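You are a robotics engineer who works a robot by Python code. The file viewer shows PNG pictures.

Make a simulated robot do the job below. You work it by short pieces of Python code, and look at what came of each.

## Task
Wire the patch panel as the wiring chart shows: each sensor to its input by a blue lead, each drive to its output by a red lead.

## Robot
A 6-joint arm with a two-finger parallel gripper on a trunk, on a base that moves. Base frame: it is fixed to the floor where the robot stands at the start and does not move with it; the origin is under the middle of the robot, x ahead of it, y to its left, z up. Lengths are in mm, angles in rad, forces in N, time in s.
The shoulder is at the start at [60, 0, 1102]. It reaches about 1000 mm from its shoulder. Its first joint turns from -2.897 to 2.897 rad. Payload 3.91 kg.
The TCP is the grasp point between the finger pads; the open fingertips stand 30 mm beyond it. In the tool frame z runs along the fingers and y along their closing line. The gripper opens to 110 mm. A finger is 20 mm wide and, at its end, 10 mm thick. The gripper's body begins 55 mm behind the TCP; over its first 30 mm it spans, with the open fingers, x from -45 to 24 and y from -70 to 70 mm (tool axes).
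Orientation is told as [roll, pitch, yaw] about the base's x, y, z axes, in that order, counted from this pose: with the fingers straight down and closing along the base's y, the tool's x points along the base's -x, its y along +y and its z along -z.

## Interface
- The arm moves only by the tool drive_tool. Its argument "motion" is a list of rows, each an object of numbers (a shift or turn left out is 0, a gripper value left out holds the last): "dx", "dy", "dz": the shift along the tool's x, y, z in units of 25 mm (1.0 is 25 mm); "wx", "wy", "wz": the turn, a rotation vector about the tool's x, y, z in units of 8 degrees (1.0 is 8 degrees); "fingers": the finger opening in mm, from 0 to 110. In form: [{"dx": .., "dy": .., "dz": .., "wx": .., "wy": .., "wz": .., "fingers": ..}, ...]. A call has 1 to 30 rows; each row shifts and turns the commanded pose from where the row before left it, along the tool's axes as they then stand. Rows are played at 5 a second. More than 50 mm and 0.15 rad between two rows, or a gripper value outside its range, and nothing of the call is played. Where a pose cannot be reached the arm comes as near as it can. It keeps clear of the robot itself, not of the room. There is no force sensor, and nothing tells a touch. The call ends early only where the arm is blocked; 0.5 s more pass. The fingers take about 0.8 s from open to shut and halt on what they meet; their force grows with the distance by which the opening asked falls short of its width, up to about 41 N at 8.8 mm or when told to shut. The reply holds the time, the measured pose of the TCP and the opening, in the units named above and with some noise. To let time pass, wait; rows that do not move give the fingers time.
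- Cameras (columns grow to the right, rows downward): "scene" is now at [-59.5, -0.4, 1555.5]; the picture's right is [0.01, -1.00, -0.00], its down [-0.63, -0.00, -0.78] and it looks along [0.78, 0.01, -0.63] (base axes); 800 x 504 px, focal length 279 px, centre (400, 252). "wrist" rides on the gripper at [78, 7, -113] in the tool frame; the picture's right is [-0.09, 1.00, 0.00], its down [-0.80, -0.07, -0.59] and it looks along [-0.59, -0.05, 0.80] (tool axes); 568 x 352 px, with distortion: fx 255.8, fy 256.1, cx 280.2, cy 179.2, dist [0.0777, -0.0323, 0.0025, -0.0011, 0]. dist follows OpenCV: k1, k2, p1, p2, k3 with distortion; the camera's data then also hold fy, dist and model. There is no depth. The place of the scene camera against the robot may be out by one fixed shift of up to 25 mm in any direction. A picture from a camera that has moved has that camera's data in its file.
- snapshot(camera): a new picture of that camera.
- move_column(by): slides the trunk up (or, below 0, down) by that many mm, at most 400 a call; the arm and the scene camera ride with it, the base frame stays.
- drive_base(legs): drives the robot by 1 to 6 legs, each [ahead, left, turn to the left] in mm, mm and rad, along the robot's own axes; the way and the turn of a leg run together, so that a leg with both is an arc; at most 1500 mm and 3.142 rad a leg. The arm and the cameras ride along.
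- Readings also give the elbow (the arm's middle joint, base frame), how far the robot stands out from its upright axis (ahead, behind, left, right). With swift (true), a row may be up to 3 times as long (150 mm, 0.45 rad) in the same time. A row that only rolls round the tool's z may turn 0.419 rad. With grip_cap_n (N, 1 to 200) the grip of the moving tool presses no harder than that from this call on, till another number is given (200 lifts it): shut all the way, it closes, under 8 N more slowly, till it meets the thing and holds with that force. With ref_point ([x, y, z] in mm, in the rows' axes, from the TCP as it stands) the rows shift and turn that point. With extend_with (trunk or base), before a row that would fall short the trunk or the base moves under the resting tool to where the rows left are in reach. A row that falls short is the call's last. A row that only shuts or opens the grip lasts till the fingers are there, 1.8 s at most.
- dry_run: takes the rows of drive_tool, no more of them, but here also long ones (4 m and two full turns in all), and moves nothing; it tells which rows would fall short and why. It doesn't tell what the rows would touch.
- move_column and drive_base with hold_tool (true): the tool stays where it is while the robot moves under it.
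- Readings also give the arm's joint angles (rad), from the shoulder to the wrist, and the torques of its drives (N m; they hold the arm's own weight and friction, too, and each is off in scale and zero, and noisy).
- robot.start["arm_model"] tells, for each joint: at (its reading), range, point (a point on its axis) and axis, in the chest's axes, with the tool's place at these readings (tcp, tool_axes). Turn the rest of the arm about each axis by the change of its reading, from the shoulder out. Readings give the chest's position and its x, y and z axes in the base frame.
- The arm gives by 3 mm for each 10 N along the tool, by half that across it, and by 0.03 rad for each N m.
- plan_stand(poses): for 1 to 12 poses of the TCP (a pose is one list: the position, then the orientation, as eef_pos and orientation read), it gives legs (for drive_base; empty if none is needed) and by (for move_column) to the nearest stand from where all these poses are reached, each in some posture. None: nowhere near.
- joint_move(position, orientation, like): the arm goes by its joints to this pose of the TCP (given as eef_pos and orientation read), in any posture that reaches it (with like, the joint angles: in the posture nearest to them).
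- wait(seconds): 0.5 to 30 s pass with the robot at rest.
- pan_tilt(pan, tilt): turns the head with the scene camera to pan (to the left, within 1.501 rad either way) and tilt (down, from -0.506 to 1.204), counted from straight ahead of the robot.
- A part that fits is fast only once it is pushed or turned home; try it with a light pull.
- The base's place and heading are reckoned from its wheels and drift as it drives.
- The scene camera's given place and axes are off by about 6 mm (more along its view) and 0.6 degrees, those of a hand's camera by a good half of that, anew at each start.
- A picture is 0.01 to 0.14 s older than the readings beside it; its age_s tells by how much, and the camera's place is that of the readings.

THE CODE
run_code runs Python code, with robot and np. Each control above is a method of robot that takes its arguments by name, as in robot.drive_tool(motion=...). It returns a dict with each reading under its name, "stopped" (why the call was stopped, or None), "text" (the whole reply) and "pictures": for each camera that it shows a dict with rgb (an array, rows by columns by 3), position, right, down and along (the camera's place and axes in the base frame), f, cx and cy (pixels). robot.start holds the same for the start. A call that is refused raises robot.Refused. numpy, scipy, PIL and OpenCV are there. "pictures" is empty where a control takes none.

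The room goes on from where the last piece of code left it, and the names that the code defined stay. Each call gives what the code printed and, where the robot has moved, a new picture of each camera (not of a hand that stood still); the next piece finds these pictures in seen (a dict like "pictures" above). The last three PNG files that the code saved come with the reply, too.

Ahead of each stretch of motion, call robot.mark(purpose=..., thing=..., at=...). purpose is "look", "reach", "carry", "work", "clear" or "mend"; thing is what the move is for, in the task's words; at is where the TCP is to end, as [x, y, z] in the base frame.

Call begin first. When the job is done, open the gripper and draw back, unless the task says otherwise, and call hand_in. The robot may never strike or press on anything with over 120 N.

Request:
begin()

```text
The code runs in /workdir/runs/start0.
clock: 0.0
eef_pos: [418.5, -270.3, 1261.2]
orientation: [0.001, 0.0, 0.001]
finger_gap: 110.2
joint angles: [0.497, 0.312, 0.0, 1.288, 0.0, 1.541, -0.497]
joint torques: [0.17, -13.98, -0.68, -9.24, -0.81, 0.18, -0.13]
elbow: [131.1, -39.0, 1526.8]
trunk travel left (down, up): [-517.0, 23.0]
robot x, y, heading: [1.8, -0.7, 0.0]
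stands out: [494.0, 280.0, 280.0, 340.0]
chest position: [1.1, -0.8, 1101.4]
chest axes: [[1.0, 0.0, -0.0006], [0.0, 1.0, 0.0007], [0.0006, -0.0007, 1.0]]
head pan, tilt: [0.005, 0.681]
at 0 s; pictures: scene, wrist
```

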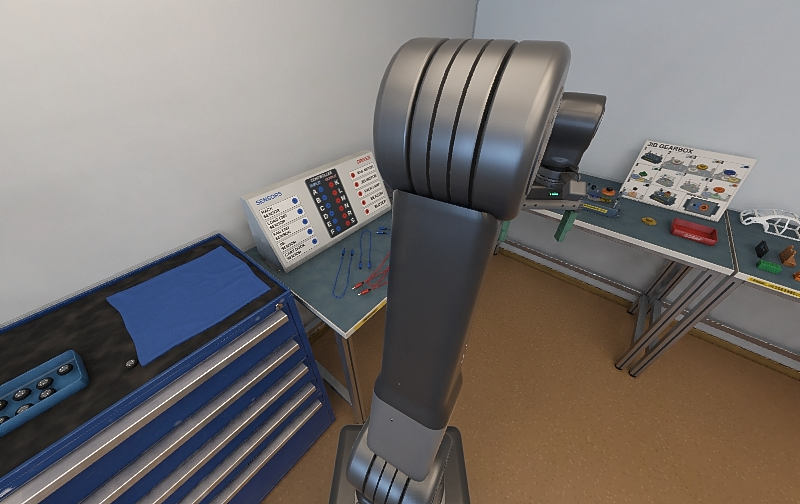

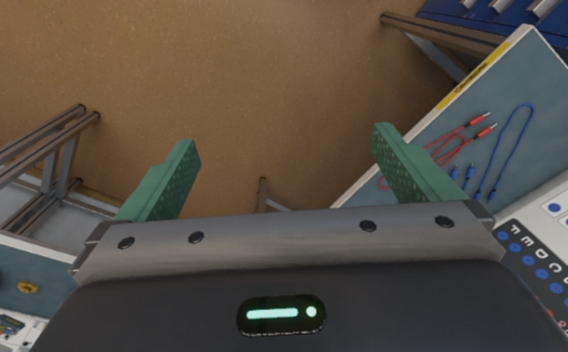

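```python
import pprint, cv2
from PIL import Image
s=robot.start
for k,v in s.items():
    if k not in('pictures',): print(k, v if k!='arm_model' else pprint.pformat(v))
for c,p in s['pictures'].items():
    print(c,{k:v for k,v in p.items() if k!='rgb'})
im=s['pictures']['scene']['rgb']
Image.fromarray(im[130:330,220:420]).resize((1000,1000),Image.LANCZOS).save('a.png')
print([m for m in dir(robot) if not m.startswith('_')])
```

```text
stopped None
text clock: 0.0
eef_pos: [418.5, -270.3, 1261.2]
orientation: [0.001, 0.0, 0.001]
finger_gap: 110.2
joint angles: [0.497, 0.312, 0.0, 1.288, 0.0, 1.541, -0.497]
joint torques: [0.17, -13.98, -0.68, -9.24, -0.81, 0.18, -0.13]
elbow: [131.1, -39.0, 1526.8]
trunk travel left (down, up): [-517.0, 23.0]
robot x, y, heading: [1.8, -0.7, 0.0]
stands out: [494.0, 280.0, 280.0, 340.0]
chest position: [1.1, -0.8, 1101.4]
chest axes: [[1.0, 0.0, -0.0006], [0.0, 1.0, 0.0007], [0.0006, -0.0007, 1.0]]
head pan, tilt: [0.005, 0.681]
clock 0.0
eef_pos [418.5, -270.3, 1261.2]
orientation [0.001, 0.0, 0.001]
finger_gap 110.2
joint angles [0.497, 0.312, 0.0, 1.288, 0.0, 1.541, -0.497]
joint torques [0.17, -13.98, -0.68, -9.24, -0.81, 0.18, -0.13]
elbow [131.1, -39.0, 1526.8]
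trunk travel left (down, up) [-517.0, 23.0]
robot x, y, heading [1.8, -0.7, 0.0]
stands out [494.0, 280.0, 280.0, 340.0]
chest position [1.1, -0.8, 1101.4]
chest axes [[1.0, 0.0, -0.0006], [0.0, 1.0, 0.0007], [0.0006, -0.0007, 1.0]]
head pan, tilt [0.005, 0.681]
arm_model {'at': [0.49812, 0.31276, 0.0, 1.28823, -0.00017, 1.5406, -0.49794],
 'axis': [[0.0006, -0.0007, -1.0],
          [0.4777, 0.8785, -0.0003],
          [0.0, 0.0, 0.0],
          [0.4777, 0.8785, -0.0003],
          [0.8781, -0.4775, -0.0294],
          [0.4777, 0.8785, -0.0004],
          [0.0005, -0.0008, -1.0]],
 'point': [[59.5, 0.6, -179.8],
           [59.4, 0.7, 0.2],
           [94.2, -18.1, 122.9],
           [133.6, -39.5, 424.7],
           [233.5, -93.8, 371.4],
           [417.3, -267.9, 364.2],
           [417.4, -267.9, 294.2]],
 'range': [[-2.86234, 2.86234],
           [-1.46608, 2.05949],
           [0.0, 0.0],
           [0.03491, 2.6529],
           [-2.86234, 2.86234],
           [-2.00713, 2.00713],
           [-3.00197, 3.00197]],
 'slides': [False, False, False, False, False, False, False],
 'tcp': [417.4, -268.0, 159.2],
 'tool_axes': [[-1.0, 0.0001, -0.0005],
               [0.0001, 1.0, -0.0008],
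               [0.0005, -0.0008, -1.0]]}
scene {'position': array([-5.9500e+01, -4.0000e-01,  1.5555e+03]), 'right': array([ 5.9e-03, -1.0e+00, -7.0e-04]), 'down': array([-0.6298, -0.0032, -0.7768]), 'along': array([ 0.7768,  0.005 , -0.6298]), 'f': 279.4, 'cx': 400.0, 'cy': 252.0, 'age_s': 0.094}
wrist {'position': array([ 340.5, -263. , 1373.6]), 'right': array([0.0888, 0.996 , 0.    ]), 'down': array([ 0.8021, -0.0715,  0.5929]), 'along': array([ 0.5905, -0.0526, -0.8053]), 'f': 255.8, 'cx': 280.2, 'cy': 179.2, 'fy': 256.1, 'dist': array([ 0.0777, -0.0323,  0.0025, -0.0011,  0.    ]), 'model': 'radial', 'age_s': 0.082}
['Refused', 'start']
at 0 s; pictures: a.png
```

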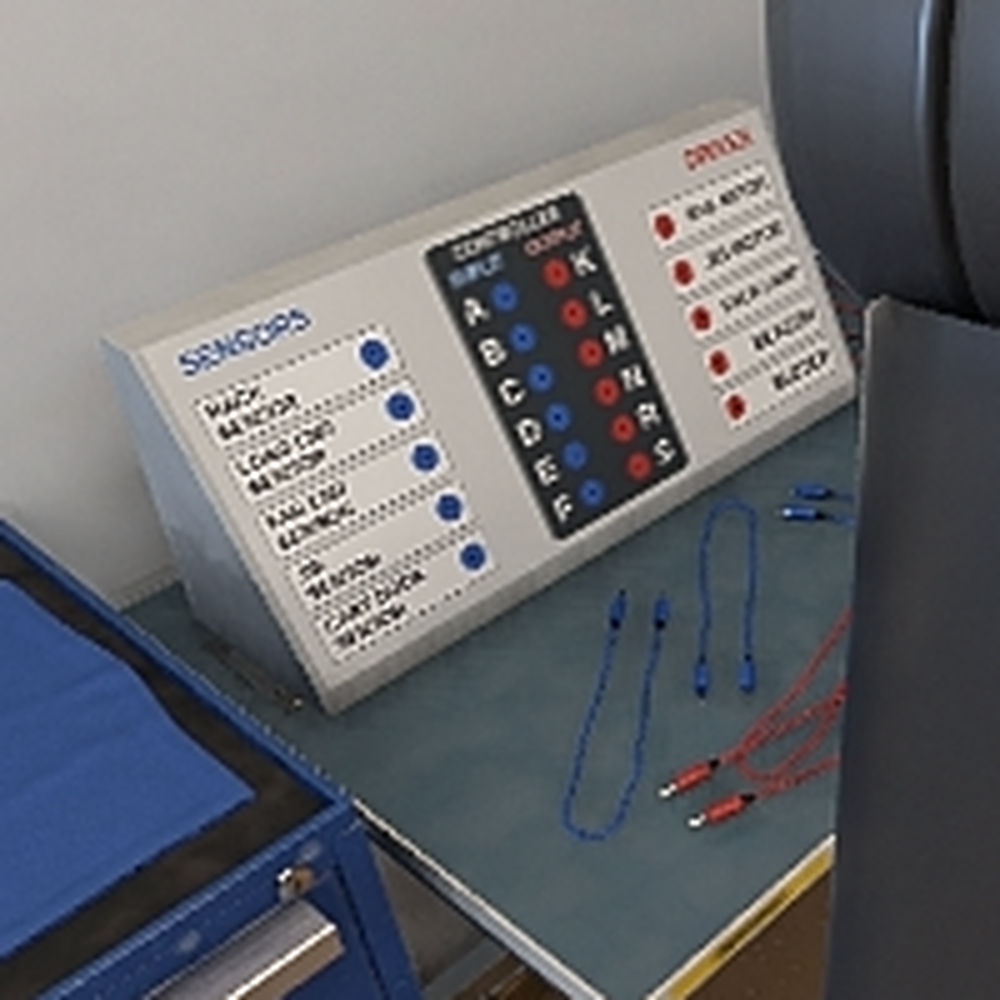

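```python
from scipy.spatial.transform import Rotation as Rot
np.set_printoptions(precision=3,suppress=True,linewidth=150)
def ray(p,u,v):
    if 'dist' in p:
        K=np.array([[p['f'],0,p['cx']],[0,p['fy'],p['cy']],[0,0,1]])
        x,y=cv2.undistortPointsIter(np.array([[[u,v]]],float),K,np.array(p['dist'],float),None,None,(3,50,1e-9))[0,0] if hasattr(cv2,'undistortPointsIter') else cv2.undistortPoints(np.array([[[u,v]]],float),K,np.array(p['dist'],float))[0,0]
    else: x,y=(u-p['cx'])/p['f'],(v-p['cy'])/p['f']
    d=np.array(p['along'])+x*np.array(p['right'])+y*np.array(p['down'])
    return np.array(p['position'],float),d/np.linalg.norm(d)
def proj(p,X):
    X=np.atleast_2d(np.array(X,float))-p['position']
    c=np.stack([X@p['right'],X@p['down'],X@p['along']],1)
    if 'dist' in p:
        K=np.array([[p['f'],0,p['cx']],[0,p['fy'],p['cy']],[0,0,1]])
        return cv2.projectPoints(c,np.zeros(3),np.zeros(3),K,np.array(p['dist'],float))[0][:,0]
    return np.stack([p['cx']+p['f']*c[:,0]/c[:,2],p['cy']+p['f']*c[:,1]/c[:,2]],1)
def tri(obs):
    A=np.zeros((3,3));b=np.zeros(3);rs=[ray(*o) for o in obs]
    for o,d in rs:
        M=np.eye(3)-np.outer(d,d);A+=M;b+=M@o
    X=np.linalg.solve(A,b)
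    return X,[round(float(np.linalg.norm(np.cross(X-o,d))),1) for o,d in rs]
def onz(p,u,v,z):
    o,d=ray(p,u,v);return o+d*(z-o[2])/d[2]
def crop(p,x0,y0,x1,y1,k,name):
    im=p['rgb'] if isinstance(p,dict) else p
    Image.fromarray(im[y0:y1,x0:x1]).resize((int((x1-x0)*k),int((y1-y0)*k)),Image.LANCZOS).save(name)
S0=s['pictures']['scene'];W0=s['pictures']['wrist']
print(tri([(S0,347,337),(W0,530,25)]))
print(tri([(S0,353,288),(W0,489,113)]))
print(tri([(S0,359,294),(W0,496,124)]))
print(tri([(S0,338,229),(W0,514,247)]))
crop(W0,330,0,568,352,3,'b.png')
crop(S0,480,100,800,400,3,'a.png')
```

```text
(array([433.737, 165.199, 833.282]), [6.1, 6.1])
(array([601.968, 160.726, 848.157]), [9.9, 9.9])
(array([597.421, 149.622, 858.934]), [17.0, 17.0])
(array([898.589, 261.362, 926.424]), [21.6, 21.6])
at 0 s; pictures: b.png, a.png
```

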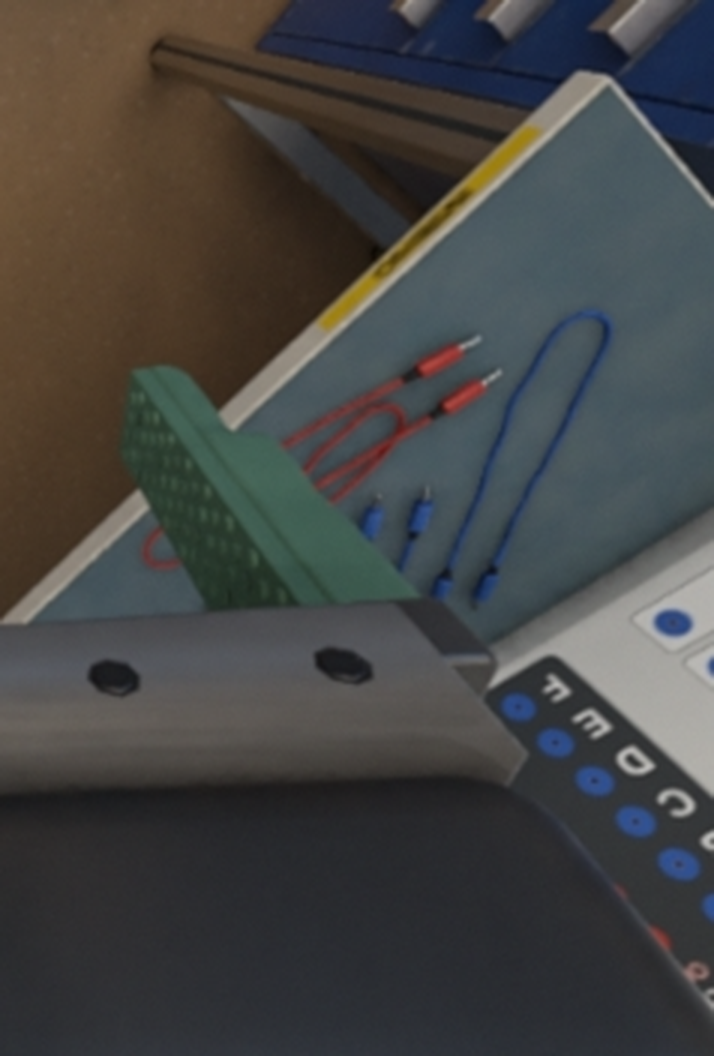

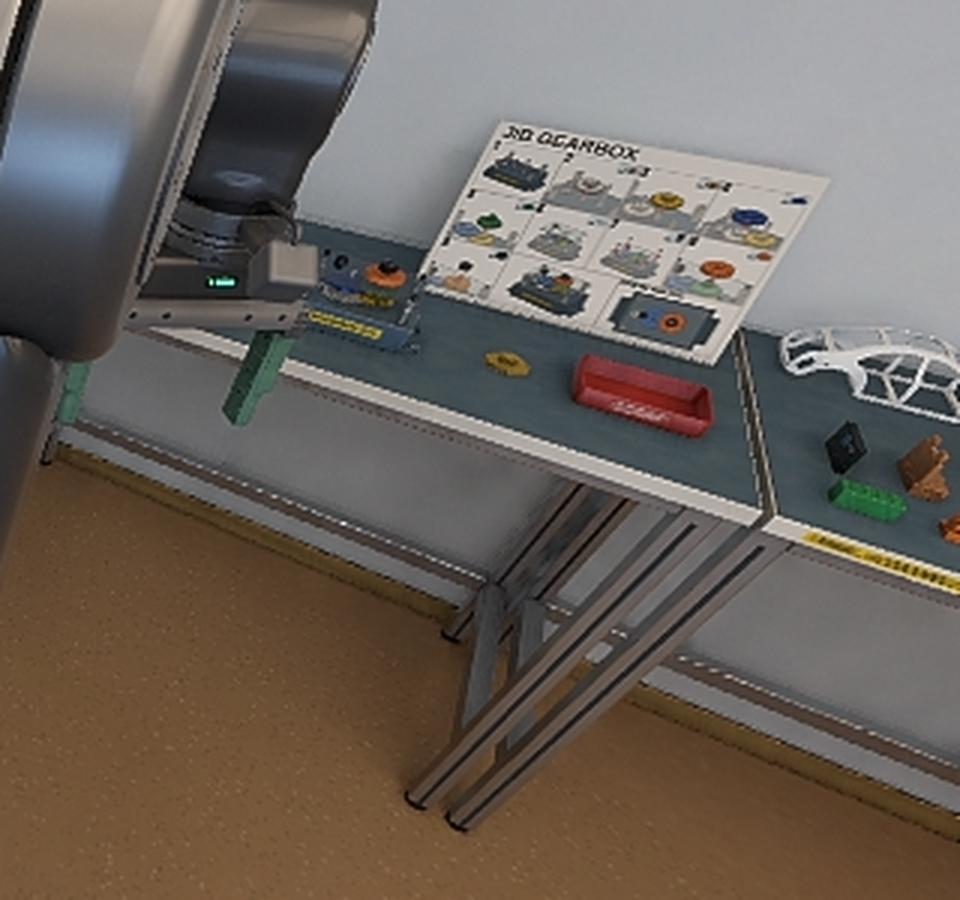

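```python
for z in (835,850):
    print(z)
    for n,p,u,v in [('corner',S0,347,336),('edge',S0,385,301),('cornerW',W0,532,26),('edgeW',W0,333,208),('leftedge',S0,290,289),('panelL',S0,286,272),('panelR',S0,391,209),('other1',S0,734,272),('other2',S0,530,209)]:
        print(n,onz(p,u,v,z))
for n,u,v in [('cab floor',335,420),('cab floor2',262,503),('leg',360,424),('otherleg',618,367),('otherleg2',497,253)]:
    print(n,onz(S0,u,v,0))
```

```text
835
corner [429.901 161.302 835.   ]
edge [566.974  54.273 835.   ]
cornerW [439.801 174.026 835.   ]
edgeW [ 849.565 -157.92   835.   ]
leftedge [620.352 391.409 835.   ]
panelL [707.473 433.705 835.   ]
panelR [1174.036   52.843  835.   ]
other1 [  716.151 -1250.487   835.   ]
other2 [1177.337 -649.235  835.   ]
850
corner [419.712 157.936 850.   ]
edge [553.932  53.135 850.   ]
cornerW [437.035 161.854 850.   ]
edgeW [ 835.388 -160.847  850.   ]
leftedge [606.199 383.252 850.   ]
panelL [691.506 424.668 850.   ]
panelR [1148.355   51.735  850.   ]
other1 [  700.003 -1224.462   850.   ]
other2 [1151.587 -635.727  850.   ]
cab floor [503.2   333.923   0.   ]
cab floor2 [184.382 580.926   0.   ]
leg [485.601 204.857   0.   ]
otherleg [  795.434 -1271.816     0.   ]
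otherleg2 [1849.394 -841.499    0.   ]
at 0 s; pictures: none, as the robot has not moved
```

```python
robot.mark(purpose="reach",thing="patch panel",at=[820,-673,1261])
r=robot.drive_base(legs=[[401,-403,0]])
print(r['text'])
r=robot.pan_tilt(pan=0.72,tilt=0.62)
print(r['text'])
```

```text
clock: 3.3
eef_pos: [821.9, -678.6, 1259.9]
orientation: [-0.001, 0.0, -0.005]
finger_gap: 110.2
joint angles: [0.497, 0.312, 0.0, 1.288, 0.0, 1.543, -0.499]
joint torques: [0.9, -13.02, -0.68, -9.23, -0.77, 0.08, -0.14]
elbow: [537.8, -451.9, 1529.4]
trunk travel left (down, up): [-517.0, 23.0]
robot x, y, heading: [405.1, -410.8, -0.005]
stands out: [493.0, 280.0, 280.0, 339.0]
chest position: [406.4, -407.2, 1102.0]
chest axes: [[1.0, -0.0051, -0.0001], [0.0051, 1.0, 0.0003], [0.0001, -0.0003, 1.0]]
head pan, tilt: [0.005, 0.681]
clock: 4.8
eef_pos: [822.7, -679.7, 1260.5]
orientation: [0.001, 0.002, -0.005]
finger_gap: 110.2
joint angles: [0.499, 0.314, 0.0, 1.286, 0.0, 1.541, -0.499]
joint torques: [0.26, -13.8, -0.62, -9.23, -0.83, 0.16, -0.14]
elbow: [540.7, -449.4, 1528.7]
trunk travel left (down, up): [-517.0, 23.0]
robot x, y, heading: [405.2, -410.8, -0.005]
stands out: [494.0, 280.0, 280.0, 340.0]
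chest position: [405.7, -408.1, 1102.4]
chest axes: [[1.0, -0.0051, -0.0005], [0.0051, 1.0, 0.0007], [0.0005, -0.0007, 1.0]]
head pan, tilt: [0.721, 0.621]
at 5 s; pictures: scene, wrist
```

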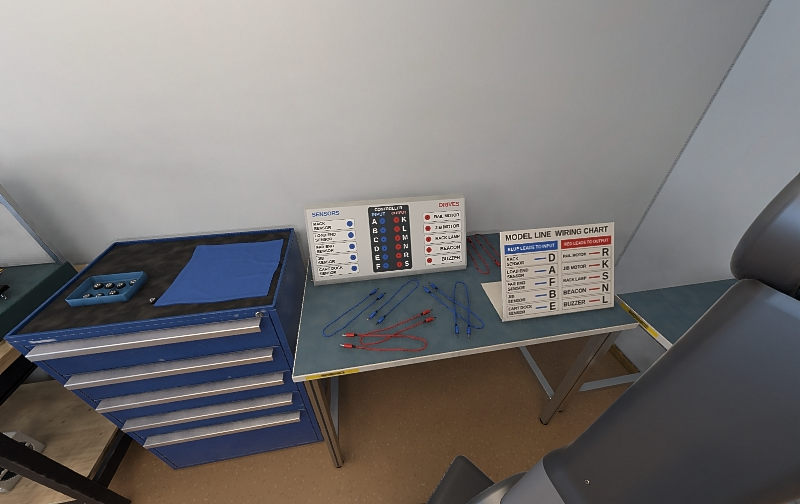

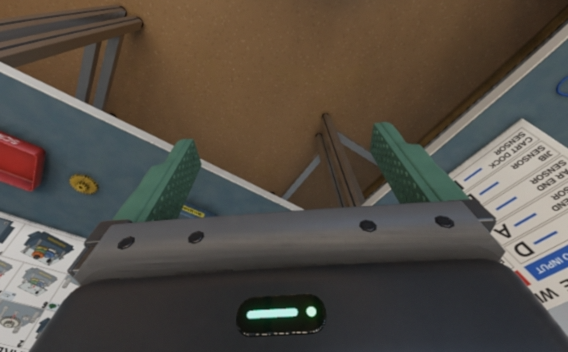

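```python
def snap(cam,n=1):
    ps=[robot.snapshot(camera=cam)['pictures'][cam] for _ in range(n)]
    p=dict(ps[-1])
    p['rgb']=np.clip(np.mean([q['rgb'].astype(float) for q in ps],0)+.5,0,255).astype(np.uint8)
    for k in('position','right','down','along'): p[k]=np.mean([q[k] for q in ps],0)
    return p
S1=snap('scene',6)
print({k:v for k,v in S1.items() if k!='rgb'})
crop(S1,490,215,625,330,8,'a.png')
crop(S1,295,190,475,295,7,'b.png')
crop(S1,310,225,520,365,6,'c.png')
print(robot.snapshot(camera='wrist')['text'])
```

```text
{'position': array([ 321.1, -334. , 1562.2]), 'right': array([ 0.657, -0.754, -0.001]), 'down': array([-0.439, -0.382, -0.813]), 'along': array([ 0.613,  0.534, -0.582]), 'f': 279.4, 'cx': 400.0, 'cy': 252.0, 'age_s': 0.102}
taken
at 5 s; pictures: a.png, b.png, c.png
```

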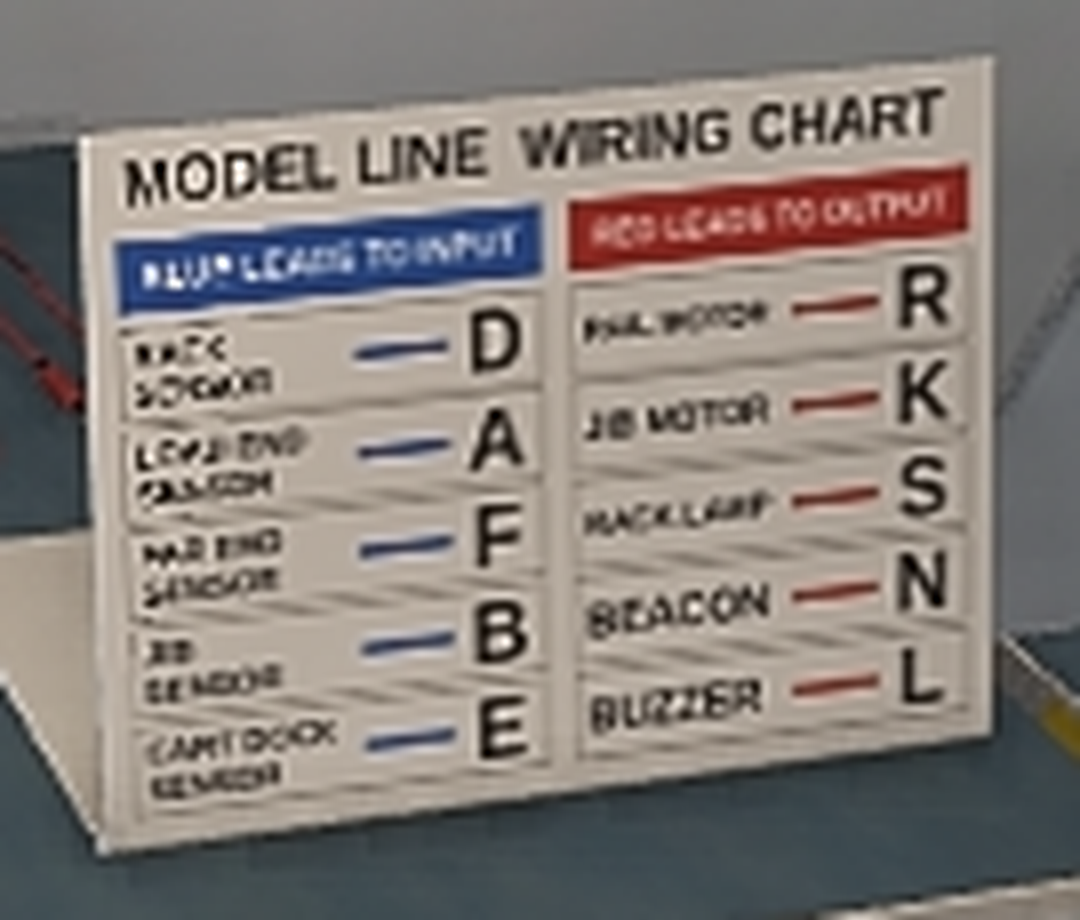

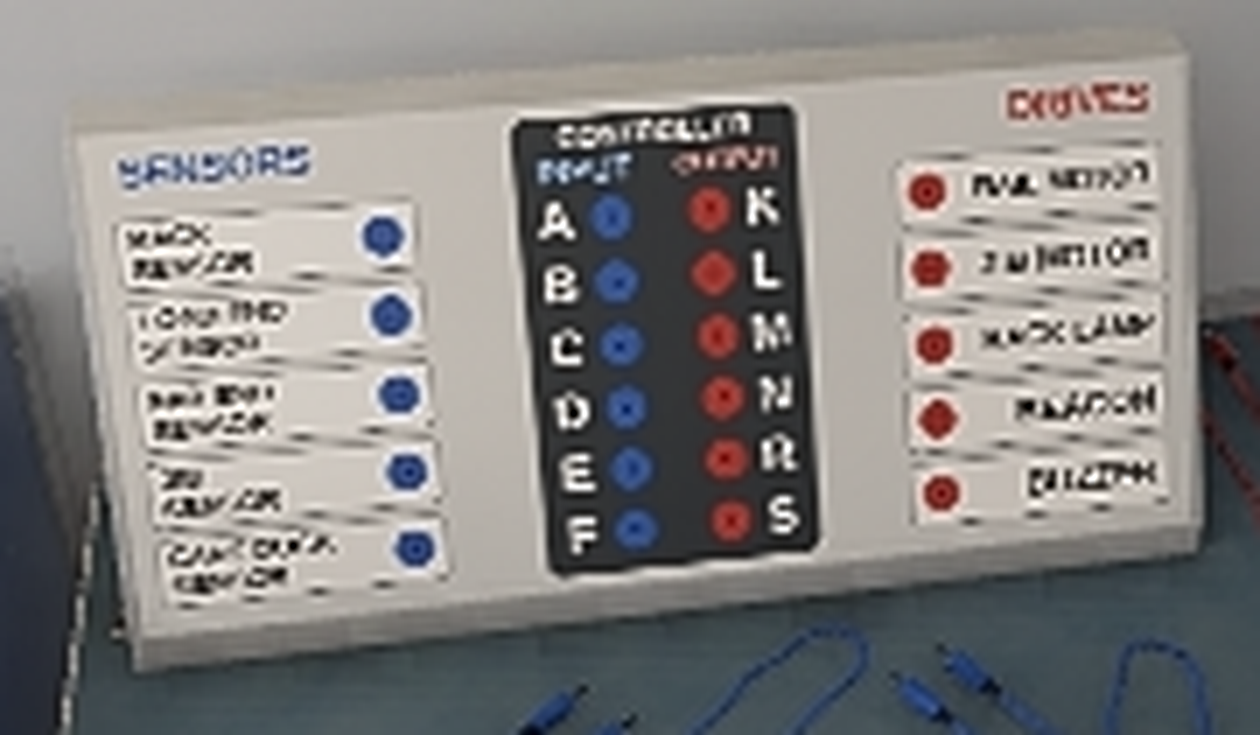

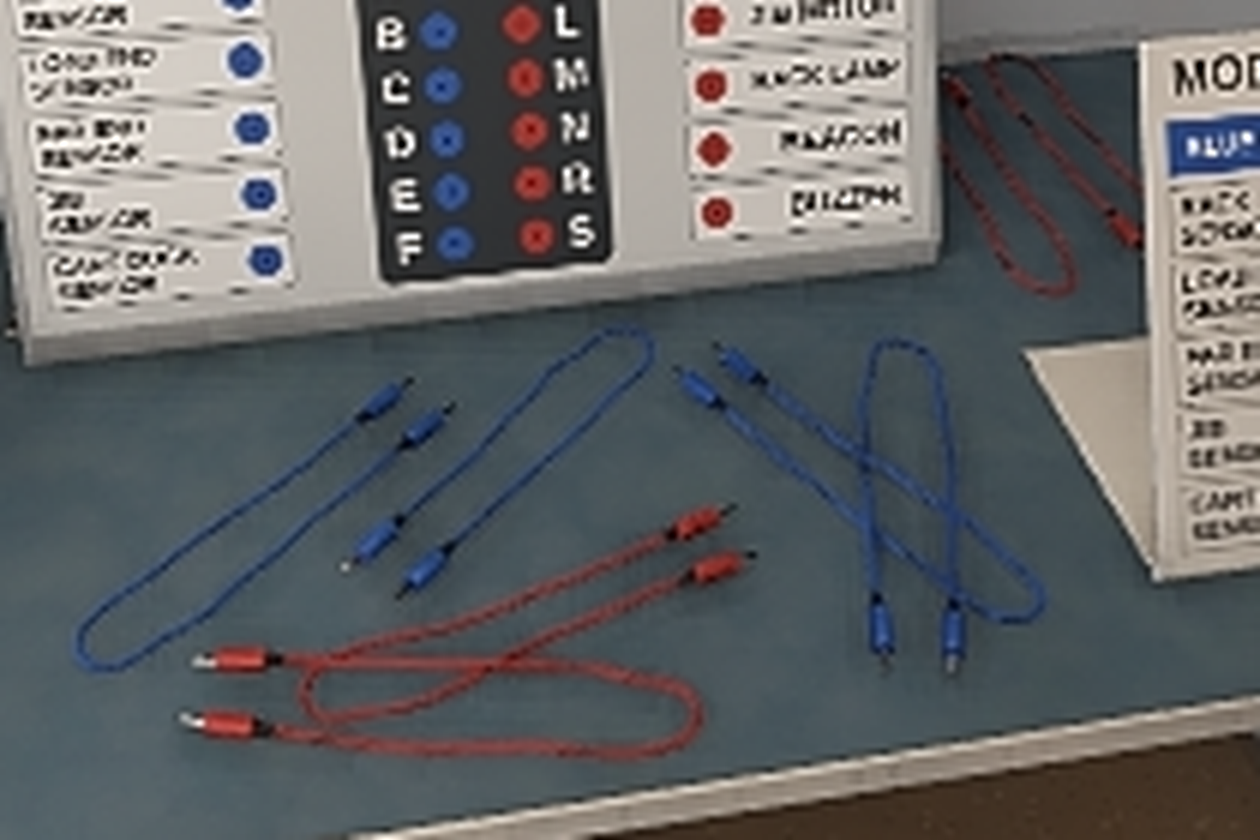

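```python
def boost(im,g=0.6): return (255*(im/255.)**g).astype(np.uint8)
crop(boost(S0['rgb']),230,220,310,300,10,'a.png')
crop(boost(S1['rgb']),280,200,340,320,8,'b.png')
crop(boost(S1['rgb']),450,215,650,350,6,'c.png')
W1=seen['wrist']
for n,u,v in [('tableFL',293,377),('tableFR',638,322),('panelL',314,286),('panelR',466,269),('chartL',502,321),('chartR',614,307),('chartback',481,283),('tableback',490,234),('redloop',484,274),('redloop2',479,235),('redplug',498,263),('redplug2',469,239)]:
    print(n,onz(S1,u,v,845))
print(onz(W1,560,88,845), onz(S1,483,327,845))
print(tri([(S0,347,336),(S1,293,377)]),tri([(S0,286,272),(S1,314,286)]))
```

```text
tableFL [446.353 161.061 845.   ]
tableFR [1289.931 -519.779  845.   ]
panelL [697.87  424.886 845.   ]
panelR [1163.068   44.14   845.   ]
chartL [1002.797 -183.051  845.   ]
chartR [1315.3   -448.373  845.   ]
chartback [1126.098  -42.389  845.   ]
tableback [1475.706   93.784  845.   ]
redloop [1182.251  -25.921  845.   ]
redloop2 [1432.55   129.621  845.   ]
redplug [1285.689  -36.478  845.   ]
redplug2 [1369.586  148.108  845.   ]
[ 958.841 -139.646  845.   ] [ 939.518 -147.715  845.   ]
(array([445.465, 169.608, 822.148]), [7.3, 7.3]) (array([700.236, 429.483, 841.245]), [0.5, 0.5])
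at 5 s; pictures: a.png, b.png, c.png
```

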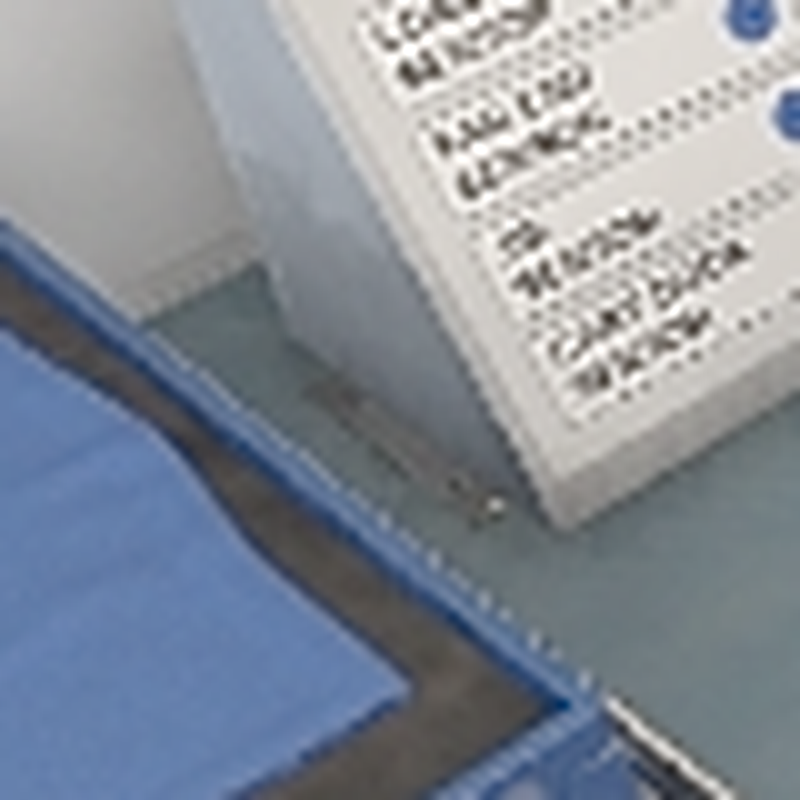

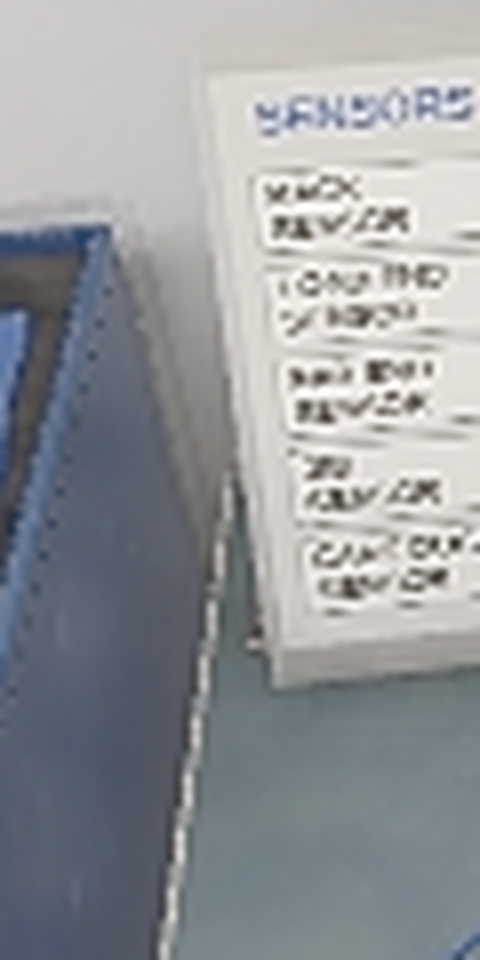

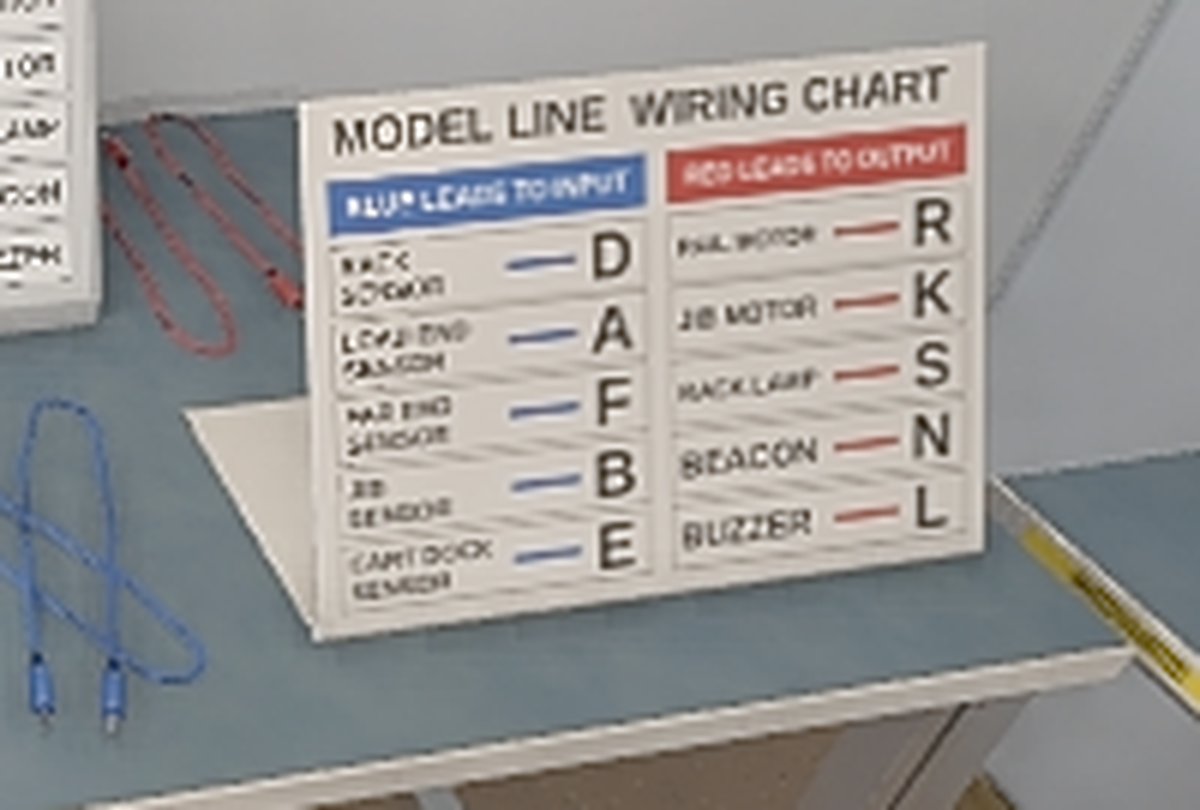

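```python
from scipy import ndimage as ndi
from scipy.optimize import least_squares
def colmask(im,col):
    f=im.astype(float);R,G,B=f[...,0],f[...,1],f[...,2]
    return (B-np.maximum(R,G*0.9))/(B+R+G+30)*3 if col=='b' else (R-np.maximum(G,B))/(B+R+G+30)*3
def refine(p,u,v,col,rad=5,th=0.3):
    m=colmask(p['rgb'],col)
    for _ in range(3):
        yy,xx=np.mgrid[:m.shape[0],:m.shape[1]]
        w=np.clip((m-th*0.5)/th,0,1)*((xx-u)**2+(yy-v)**2<rad**2)
        u,v=(w*xx).sum()/w.sum(),(w*yy).sum()/w.sum()
    return u,v
names=['S1','S2','S3','S4','S5','A','B','C','D','E','F','K','L','M','N','R','S','D1','D2','D3','D4','D5']
z0=[(373,354),(400,406),(425,457),(448,507),(472,555),(504,297),(522,338),(540,377),(557,416),(574,454),(591,492),(555,272),(573,312),(590,352),(607,390),(622,428),(638,465),(664,225),(683,271),(701,317),(719,362),(736,406)]
z1=[(382,235),(391,315),(398,395),(406,471),(414,548),(610,217),(616,282),(621,346),(626,408),(630,468),(635,528),(709,209),(713,273),(717,336),(722,398),(726,459),(731,520),(927,190),(930,268),(934,344),(937,418),(941,493)]
P={};px0={};px1={}
for i,nm in enumerate(names):
    col='b' if i<11 else 'r'
    a=refine(S0,220+z0[i][0]/5-.5,130+z0[i][1]/5-.5,col,4.2);b=refine(S1,295+z1[i][0]/7-.5,190+z1[i][1]/7-.5,col,4.2)
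    px0[nm]=a;px1[nm]=b
    P[nm],e=tri([(S0,*a),(S1,*b)])
X=np.array([P[n] for n in names]);c=X.mean(0)
U,Sv,Vt=np.linalg.svd(X-c);nn=Vt[2]*np.sign(Vt[2][2]);print(c,nn,np.degrees(np.arccos(nn[2])),np.degrees(np.arctan2(-nn[1],-nn[0])))
tt=np.cross([0,0,1],nn);tt/=np.linalg.norm(tt);uu=np.cross(nn,tt)
for n in names: print(n,P[n],np.array([tt,uu,nn])@(P[n]-c))
```

```text
[972.982 282.418 965.437] [-0.576 -0.7    0.422] 65.01540210957636 50.551863473890094
S1 [ 881.314  405.213 1043.575] [-148.807   86.276   -0.151]
S2 [ 869.378  390.61  1004.826] [-148.745   43.187    0.577]
S3 [858.151 376.706 965.828] [-148.581    0.29     0.303]
S4 [847.336 363.414 926.281] [-148.487  -42.794   -0.868]
S5 [835.617 349.444 886.87 ] [-148.659  -86.218   -0.987]
A [ 975.82   327.651 1043.82 ] [-26.548  86.563  -0.188]
B [ 966.748  316.446 1011.818] [-26.434  51.466  -0.638]
C [956.71  304.726 980.432] [-26.739  16.5     0.09 ]
D [947.089 293.191 949.176] [-26.839 -18.175   0.503]
E [938.161 282.301 917.236] [-26.814 -53.073  -0.223]
F [928.862 271.17  885.966] [-26.922 -87.543  -0.284]
K [1017.114  293.154 1044.244] [27.258 86.777  0.355]
L [1007.451  281.832 1012.731] [26.99  51.928  0.534]
M [997.935 270.419 981.173] [26.893 17.046  0.673]
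N [989.167 259.405 949.235] [ 27.121 -17.848  -0.057]
R [978.652 247.609 918.728] [ 26.496 -52.17    1.37 ]
S [969.373 236.305 886.297] [ 26.513 -87.743   0.928]
D1 [1111.827  216.666 1043.525] [148.994  86.597  -0.959]
D2 [1099.167  202.282 1005.505] [148.357  44.045   0.341]
D3 [1088.667  188.909  965.758] [148.746   0.838  -1.04 ]
D4 [1076.065  174.579  927.996] [148.12  -41.445   0.299]
D5 [1064.992  161.17   888.598] [148.089 -84.502  -0.579]
at 5 s; pictures: none, as the robot has not moved
```

```python
psi=np.arctan2(-nn[1],-nn[0])
BR=np.array([[np.sin(psi),np.cos(psi),0],[-np.cos(psi),np.sin(psi),0],[0,0,1]])  # columns t,n,z
BO=np.array([c[0],c[1],0.])
toB=lambda X:(np.array(X,float)-BO)@BR
frB=lambda x:np.array(x,float)@BR.T+BO
def ortho(p,z,t0,t1,n0,n1,k=1.5,grid=50):
    T,N=np.meshgrid(np.arange(t0,t1,1/k),np.arange(n1,n0,-1/k))
    X=frB(np.stack([T,N,np.full_like(T,z)],-1).reshape(-1,3))
    uv=proj(p,X).reshape(*T.shape,2).astype(np.float32)
    im=cv2.remap(p['rgb'],uv[...,0],uv[...,1],cv2.INTER_CUBIC)
    im[((X-p['position'])@p['along']).reshape(T.shape)<10]=0
    if grid:
        for t in range(int(np.ceil(t0/grid))*grid,int(t1),grid):
            for n in range(int(np.ceil(n0/grid))*grid,int(n1),grid):
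                cv2.circle(im,(int((t-t0)*k),int((n1-n)*k)),1,(255,255,0),-1)
            cv2.putText(im,str(t),(int((t-t0)*k)-12,12),0,.4,(255,255,0),1)
        for n in range(int(np.ceil(n0/grid))*grid,int(n1),grid): cv2.putText(im,str(n),(2,int((n1-n)*k)+4),0,.4,(255,255,0),1)
    return im
Image.fromarray(ortho(S1,848,-380,780,-460,220,1.2)).save('a.png')
print(toB([405,-411,0]))
for a,b in [((353,288),(341,345)),((359,294),(341,335)),((344,249),(378,288)),((352.5,249),(385,292)),((360.5,269),(367.5,319.5)),((369.5,268.5),(376.5,324.5))]:
    X,e=tri([(S0,*a),(S1,*b)]);print(toB(X),e)
AM=s['arm_model'];JI=[0,1,3,4,5,6]
q0=np.array(AM['at'])[JI];JA=np.array(AM['axis'])[JI];JP=np.array(AM['point'])[JI];JR=np.array(AM['range'])[JI]
JA/=np.linalg.norm(JA,axis=1)[:,None]
T0=np.eye(4);T0[:3,:3]=Rot.from_matrix(np.array(AM['tool_axes']).T).as_matrix();T0[:3,3]=AM['tcp']
def fk(q,full=False):
    T=np.eye(4);ax=[];pt=[]
    for i in range(6):
        ax.append(T[:3,:3]@JA[i]);pt.append(T[:3,:3]@JP[i]+T[:3,3])
        R=cv2.Rodrigues(JA[i]*(q[i]-q0[i]))[0];M=np.eye(4);M[:3,:3]=R;M[:3,3]=JP[i]-R@JP[i];T=T@M
    T=T@T0
    return (T,np.array(ax),np.array(pt)) if full else T
RD=np.diag([-1.,1,-1])
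def pose(r):
    T=np.eye(4);T[:3,:3]=Rot.from_euler('xyz',r['orientation']).as_matrix()@RD;T[:3,3]=r['eef_pos'];return T
def chest(r):
    T=np.eye(4);T[:3,:3]=Rot.from_matrix(np.array(r['chest axes']).T).as_matrix();T[:3,3]=r['chest position'];return T
inv=np.linalg.inv
print(chest(r)@fk(np.array(r['joint angles'])[JI]),pose(r))
print(fk(np.zeros(6),True))
```

```text
[   1.988 -896.341    0.   ]
[-203.417 -326.973  840.084] [12.6, 12.6]
[-201.537 -331.345  845.823] [16.6, 16.6]
[ -65.51  -108.02   833.572] [3.1, 3.1]
[ -41.998 -133.883  832.84 ] [3.5, 3.5]
[-115.648 -261.238  843.55 ] [1.2, 1.2]
[ -88.175 -281.514  837.996] [0.6, 0.6]
[[  -1.       0.005    0.001  822.204]
 [   0.005    1.      -0.    -678.962]
 [  -0.001   -0.      -1.    1261.442]
 [   0.       0.       0.       1.   ]] [[  -1.       0.005   -0.002  822.7  ]
 [   0.005    1.       0.001 -679.7  ]
 [   0.002    0.001   -1.    1260.5  ]
 [   0.       0.       0.       1.   ]]
(array([[  1.   ,  -0.   ,  -0.001,  58.914],
       [  0.   ,   1.   ,   0.001, -63.657],
       [  0.001,  -0.001,   1.   , 995.124],
       [  0.   ,   0.   ,   0.   ,   1.   ]]), array([[ 0.001, -0.001, -1.   ],
       [-0.   ,  1.   , -0.001],
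       [-0.   ,  1.   , -0.001],
       [-0.001,  0.001,  1.   ],
       [-0.   ,  1.   , -0.001],
       [-0.001,  0.001,  1.   ]]), array([[  59.5  ,    0.6  , -179.8  ],
       [  59.411,    0.707,    0.2  ],
       [   9.207,    0.994,  430.085],
       [  59.08 ,    1.111,  545.333],
       [  58.991,  -63.869,  790.124],
       [  58.922,  -63.747,  860.124]]))
at 5 s; pictures: a.png
```

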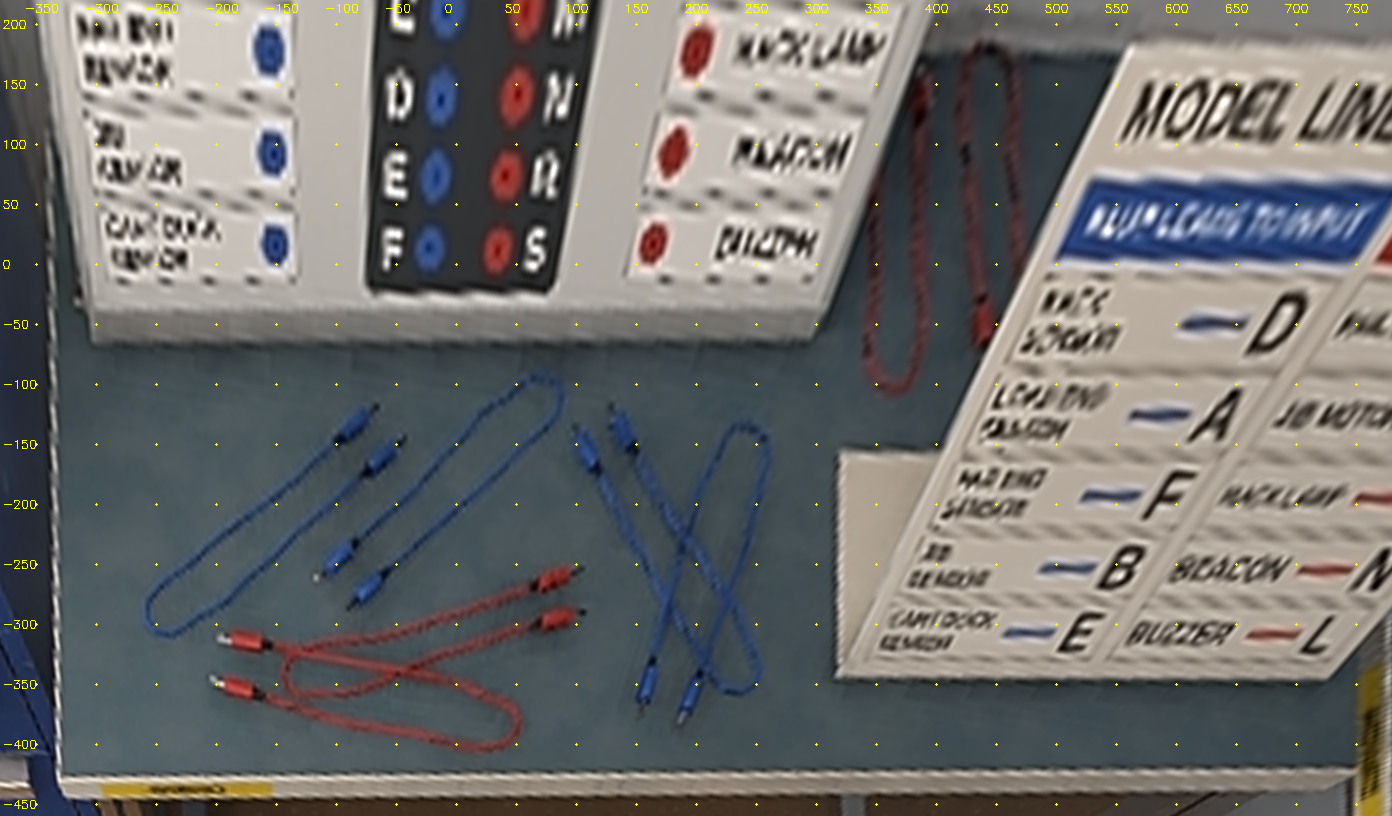

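```python
Ts=pose(s)
def tp(T,x): return np.atleast_2d(np.array(x,float))@T[:3,:3].T+T[:3,3]
k=8;x0,y0=500,85
im=cv2.resize(boost(S0['rgb'],.7)[y0:250,x0:620],None,fx=k,fy=k,interpolation=cv2.INTER_CUBIC)
def dbox(im,p,T,lo,hi,col,x0=0,y0=0,k=1):
    C=np.array([[x,y,z] for x in(lo[0],hi[0]) for y in(lo[1],hi[1]) for z in(lo[2],hi[2])])
    uv=((proj(p,tp(T,C))-[x0,y0]+.5)*k).astype(int)
    for i in range(8):
        for j in(1,2,4):
            if not i&j: cv2.line(im,tuple(uv[i]),tuple(uv[i|j]),col,1)
dbox(im,S0,Ts,(-45,-70,-85),(24,70,-55),(255,255,0),x0,y0,k)
dbox(im,S0,Ts,(-10,-65,-55),(10,-55,30),(255,0,0),x0,y0,k)
dbox(im,S0,Ts,(75,4,-116),(81,10,-110),(0,255,0),x0,y0,k)
Image.fromarray(im).save('a.png')
ps=[robot.snapshot(camera='wrist')['pictures']['wrist'] for _ in range(8)]
print(np.array([q['position'] for q in ps]),np.array([q['along'] for q in ps]))
print(np.std([q['rgb'].astype(float) for q in ps],0).mean())
crop(ps[0],60,100,520,260,3,'b.png')
print(robot.snapshot(camera='wrist').keys())
```

```text
[[ 744.  -672.7 1372.4]
 [ 744.  -672.7 1372.4]
 [ 744.  -672.7 1372.4]
 [ 744.  -672.7 1372.4]
 [ 744.  -672.7 1372.4]
 [ 744.  -672.7 1372.4]
 [ 744.  -672.7 1372.4]
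 [ 744.  -672.7 1372.4]] [[ 0.591 -0.053 -0.805]
 [ 0.591 -0.053 -0.805]
 [ 0.591 -0.053 -0.805]
 [ 0.591 -0.053 -0.805]
 [ 0.591 -0.053 -0.805]
 [ 0.591 -0.053 -0.805]
 [ 0.591 -0.053 -0.805]
 [ 0.591 -0.053 -0.805]]
3.076712637469144
dict_keys(['stopped', 'text', 'taken', 'pictures'])
at 5 s; pictures: a.png, b.png
```

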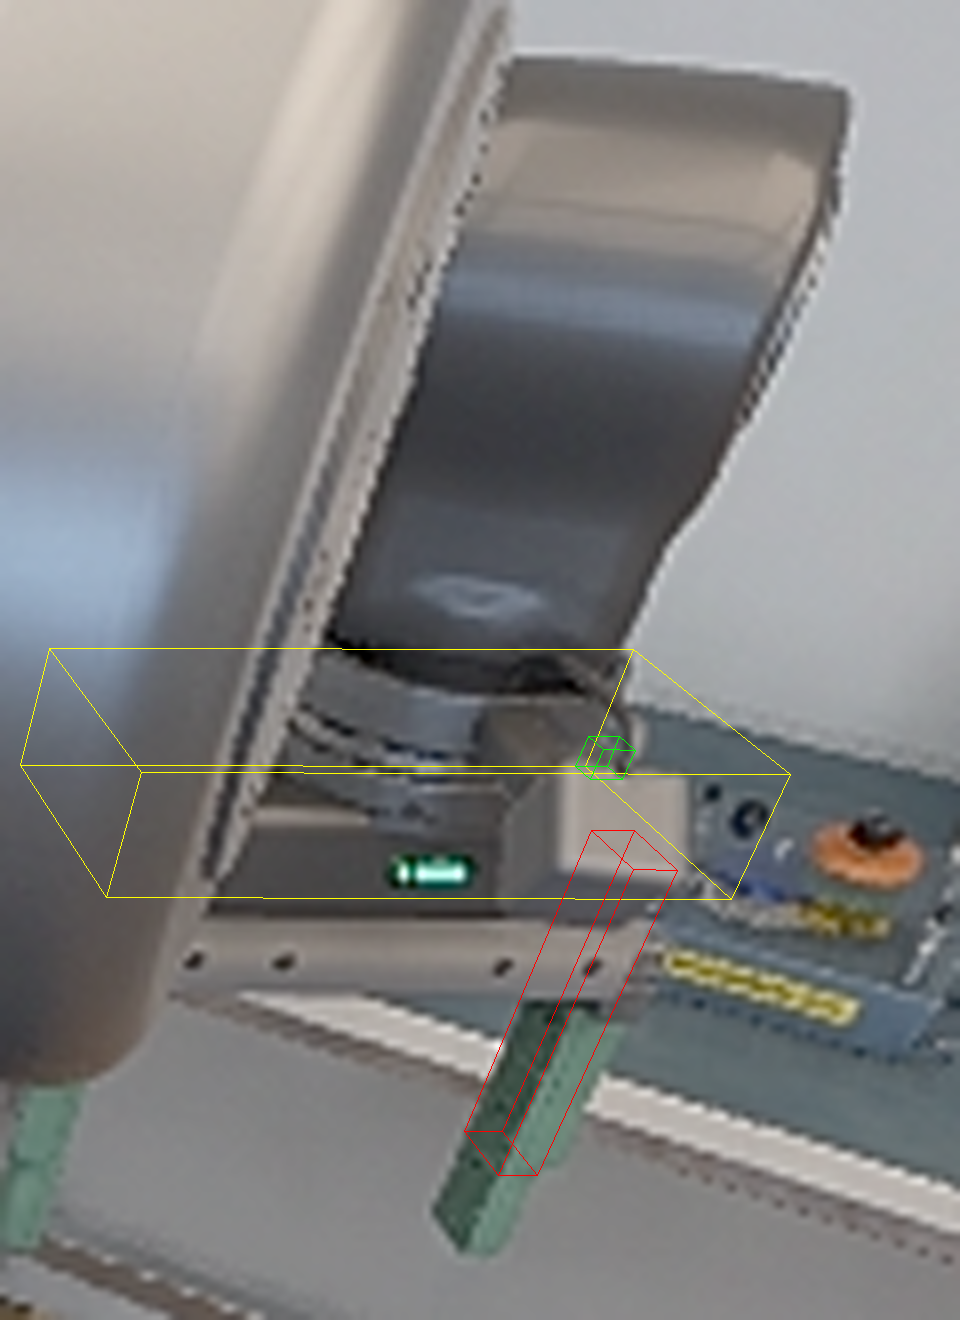

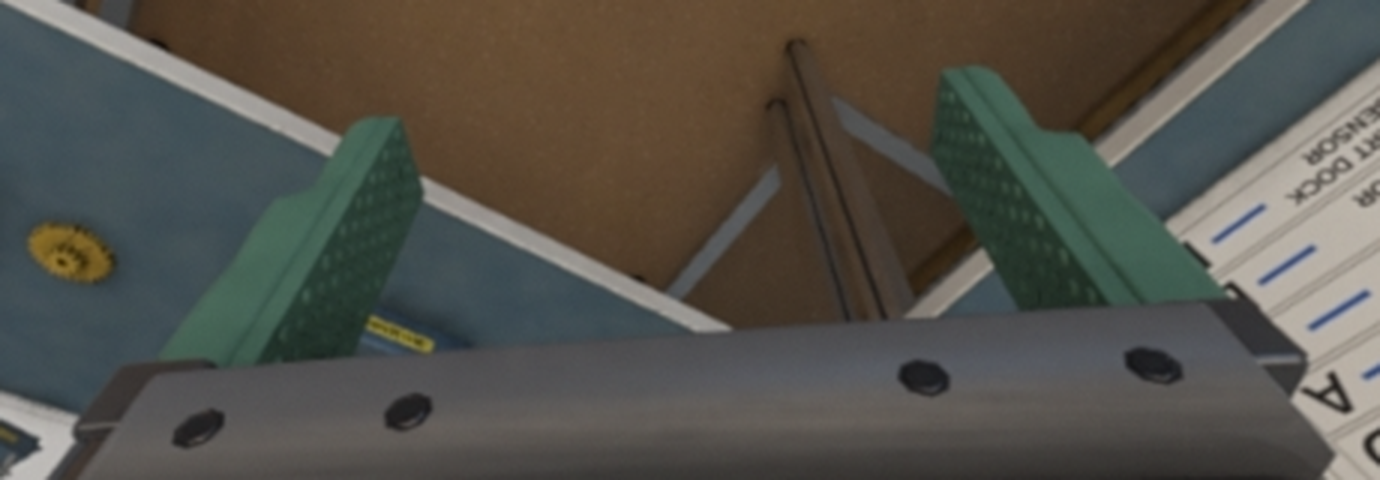

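```python
def ont(p,u,v,t):
    o,d=ray(p,u,v);o=toB(o);d=d@BR;return o+d*(t-o[0])/d[0]
z=838
a=toB(onz(S1,502.3,321.3,z));b=toB(onz(S1,613.7,306.8,z));print(a,b,toB(onz(S1,480.3,283.3,z)))
print(ont(S1,499.8,231.5,a[0]),ont(S1,613.8,221.7,b[0]))
print('panel top',toB(tri([(S0,246,201),(S1,305.5,208.5)])[0]),toB(tri([(S0,240.5,197),(S1,304.5,204)])[0]),toB(tri([(S0,286,272),(S1,314,286)])[0]),toB(tri([(S0,285,268),(S1,313.5,281)])[0]))
print('edge',toB(onz(S1,293,377,z)),toB(onz(S1,638,322,z)))
def legto(r,xy,h):
    x,y,h0=r['robot x, y, heading'];th=h-h0
    D=np.array([[np.cos(h0),np.sin(h0)],[-np.sin(h0),np.cos(h0)]])@(np.array(xy[:2])-[x,y])
    if abs(th)>1e-4:
        V=np.array([[np.sin(th),-(1-np.cos(th))],[1-np.cos(th),np.sin(th)]])/th;D=np.linalg.solve(V,D)
    return [float(D[0]),float(D[1]),float(th)]
leg=legto(r,frB([20,-745,0]),psi);print(leg,frB([20,-745,0]))
robot.mark(purpose="reach",thing="patch panel",at=[float(v) for v in frB([290,-327,1261])])
r=robot.drive_base(legs=[leg]);print(r['text'])
r=robot.pan_tilt(pan=0.0,tilt=0.8)
print(toB(r['robot x, y, heading']),toB(r['eef_pos']))
```

```text
[ 323.372 -336.478  838.   ] [ 736.571 -340.506  838.   ] [ 325.531 -147.519  838.   ]
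[ 323.372 -197.561 1101.299] [ 736.571 -193.942 1095.754]
panel top [-300.427   76.121 1093.803] [-304.817   98.887 1102.206] [-304.056  -59.733  841.245] [-302.358  -57.663  861.49 ]
edge [-331.681 -423.813  838.   ] [ 762.902 -413.466  838.   ]
[148.99545426720917, 50.22880970840098, 0.8872964606380407] [ 515.068 -305.578    0.   ]
clock: 7.3
eef_pos: [993.2, -157.4, 1261.4]
orientation: [0.002, 0.003, 0.861]
finger_gap: 110.2
joint angles: [0.497, 0.312, 0.0, 1.288, -0.002, 1.543, -0.497]
joint torques: [0.95, -14.01, -0.58, -9.11, -0.85, 0.17, -0.13]
elbow: [636.4, -223.0, 1526.4]
trunk travel left (down, up): [-517.0, 23.0]
robot x, y, heading: [520.0, -303.2, 0.858]
stands out: [495.0, 280.0, 280.0, 339.0]
chest position: [517.2, -301.4, 1101.6]
chest axes: [[0.6514, 0.7587, -0.0013], [-0.7587, 0.6514, 0.0002], [0.001, 0.0008, 1.0]]
head pan, tilt: [0.721, 0.621]
[  22.297 -740.03     0.856] [ 296.716 -328.789 1260.6  ]
at 9 s; pictures: scene, wrist
```

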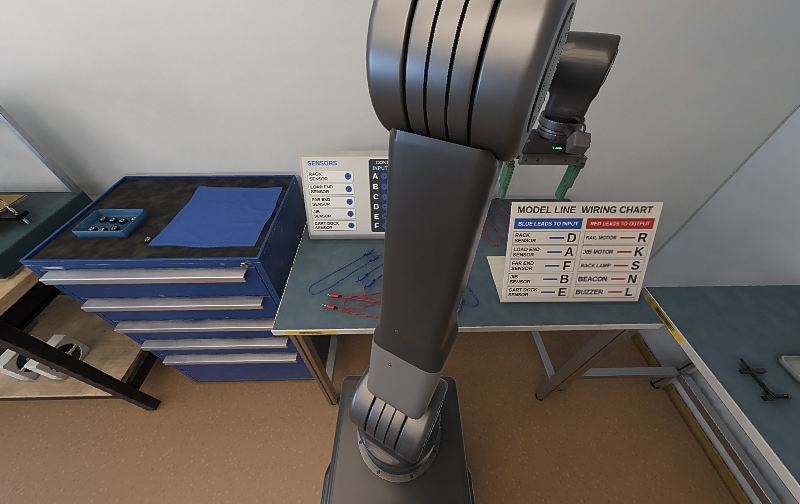

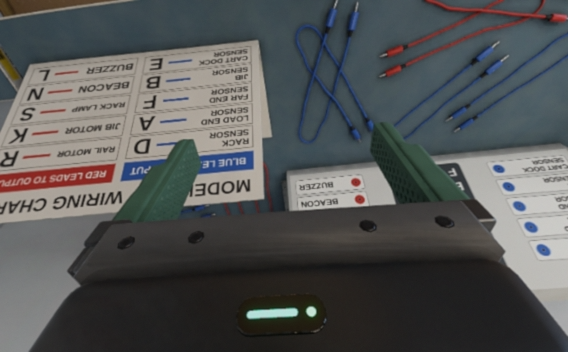

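```python
W2=snap('wrist',6);S2=snap('scene',6)
def rcrop(p,x0,y0,x1,y1,k,name,g=0.8):
    im=boost(p['rgb'],g)[y0:y1,x0:x1]
    Image.fromarray(cv2.resize(im,None,fx=k,fy=k,interpolation=cv2.INTER_CUBIC)[::-1,::-1]).save(name)
rcrop(W2,270,0,568,170,4.5,'a.png')
rcrop(W2,0,30,300,230,4,'b.png')
crop(S2,490,195,670,310,6,'c.png')
```

```text
at 9 s; pictures: a.png, b.png, c.png
```

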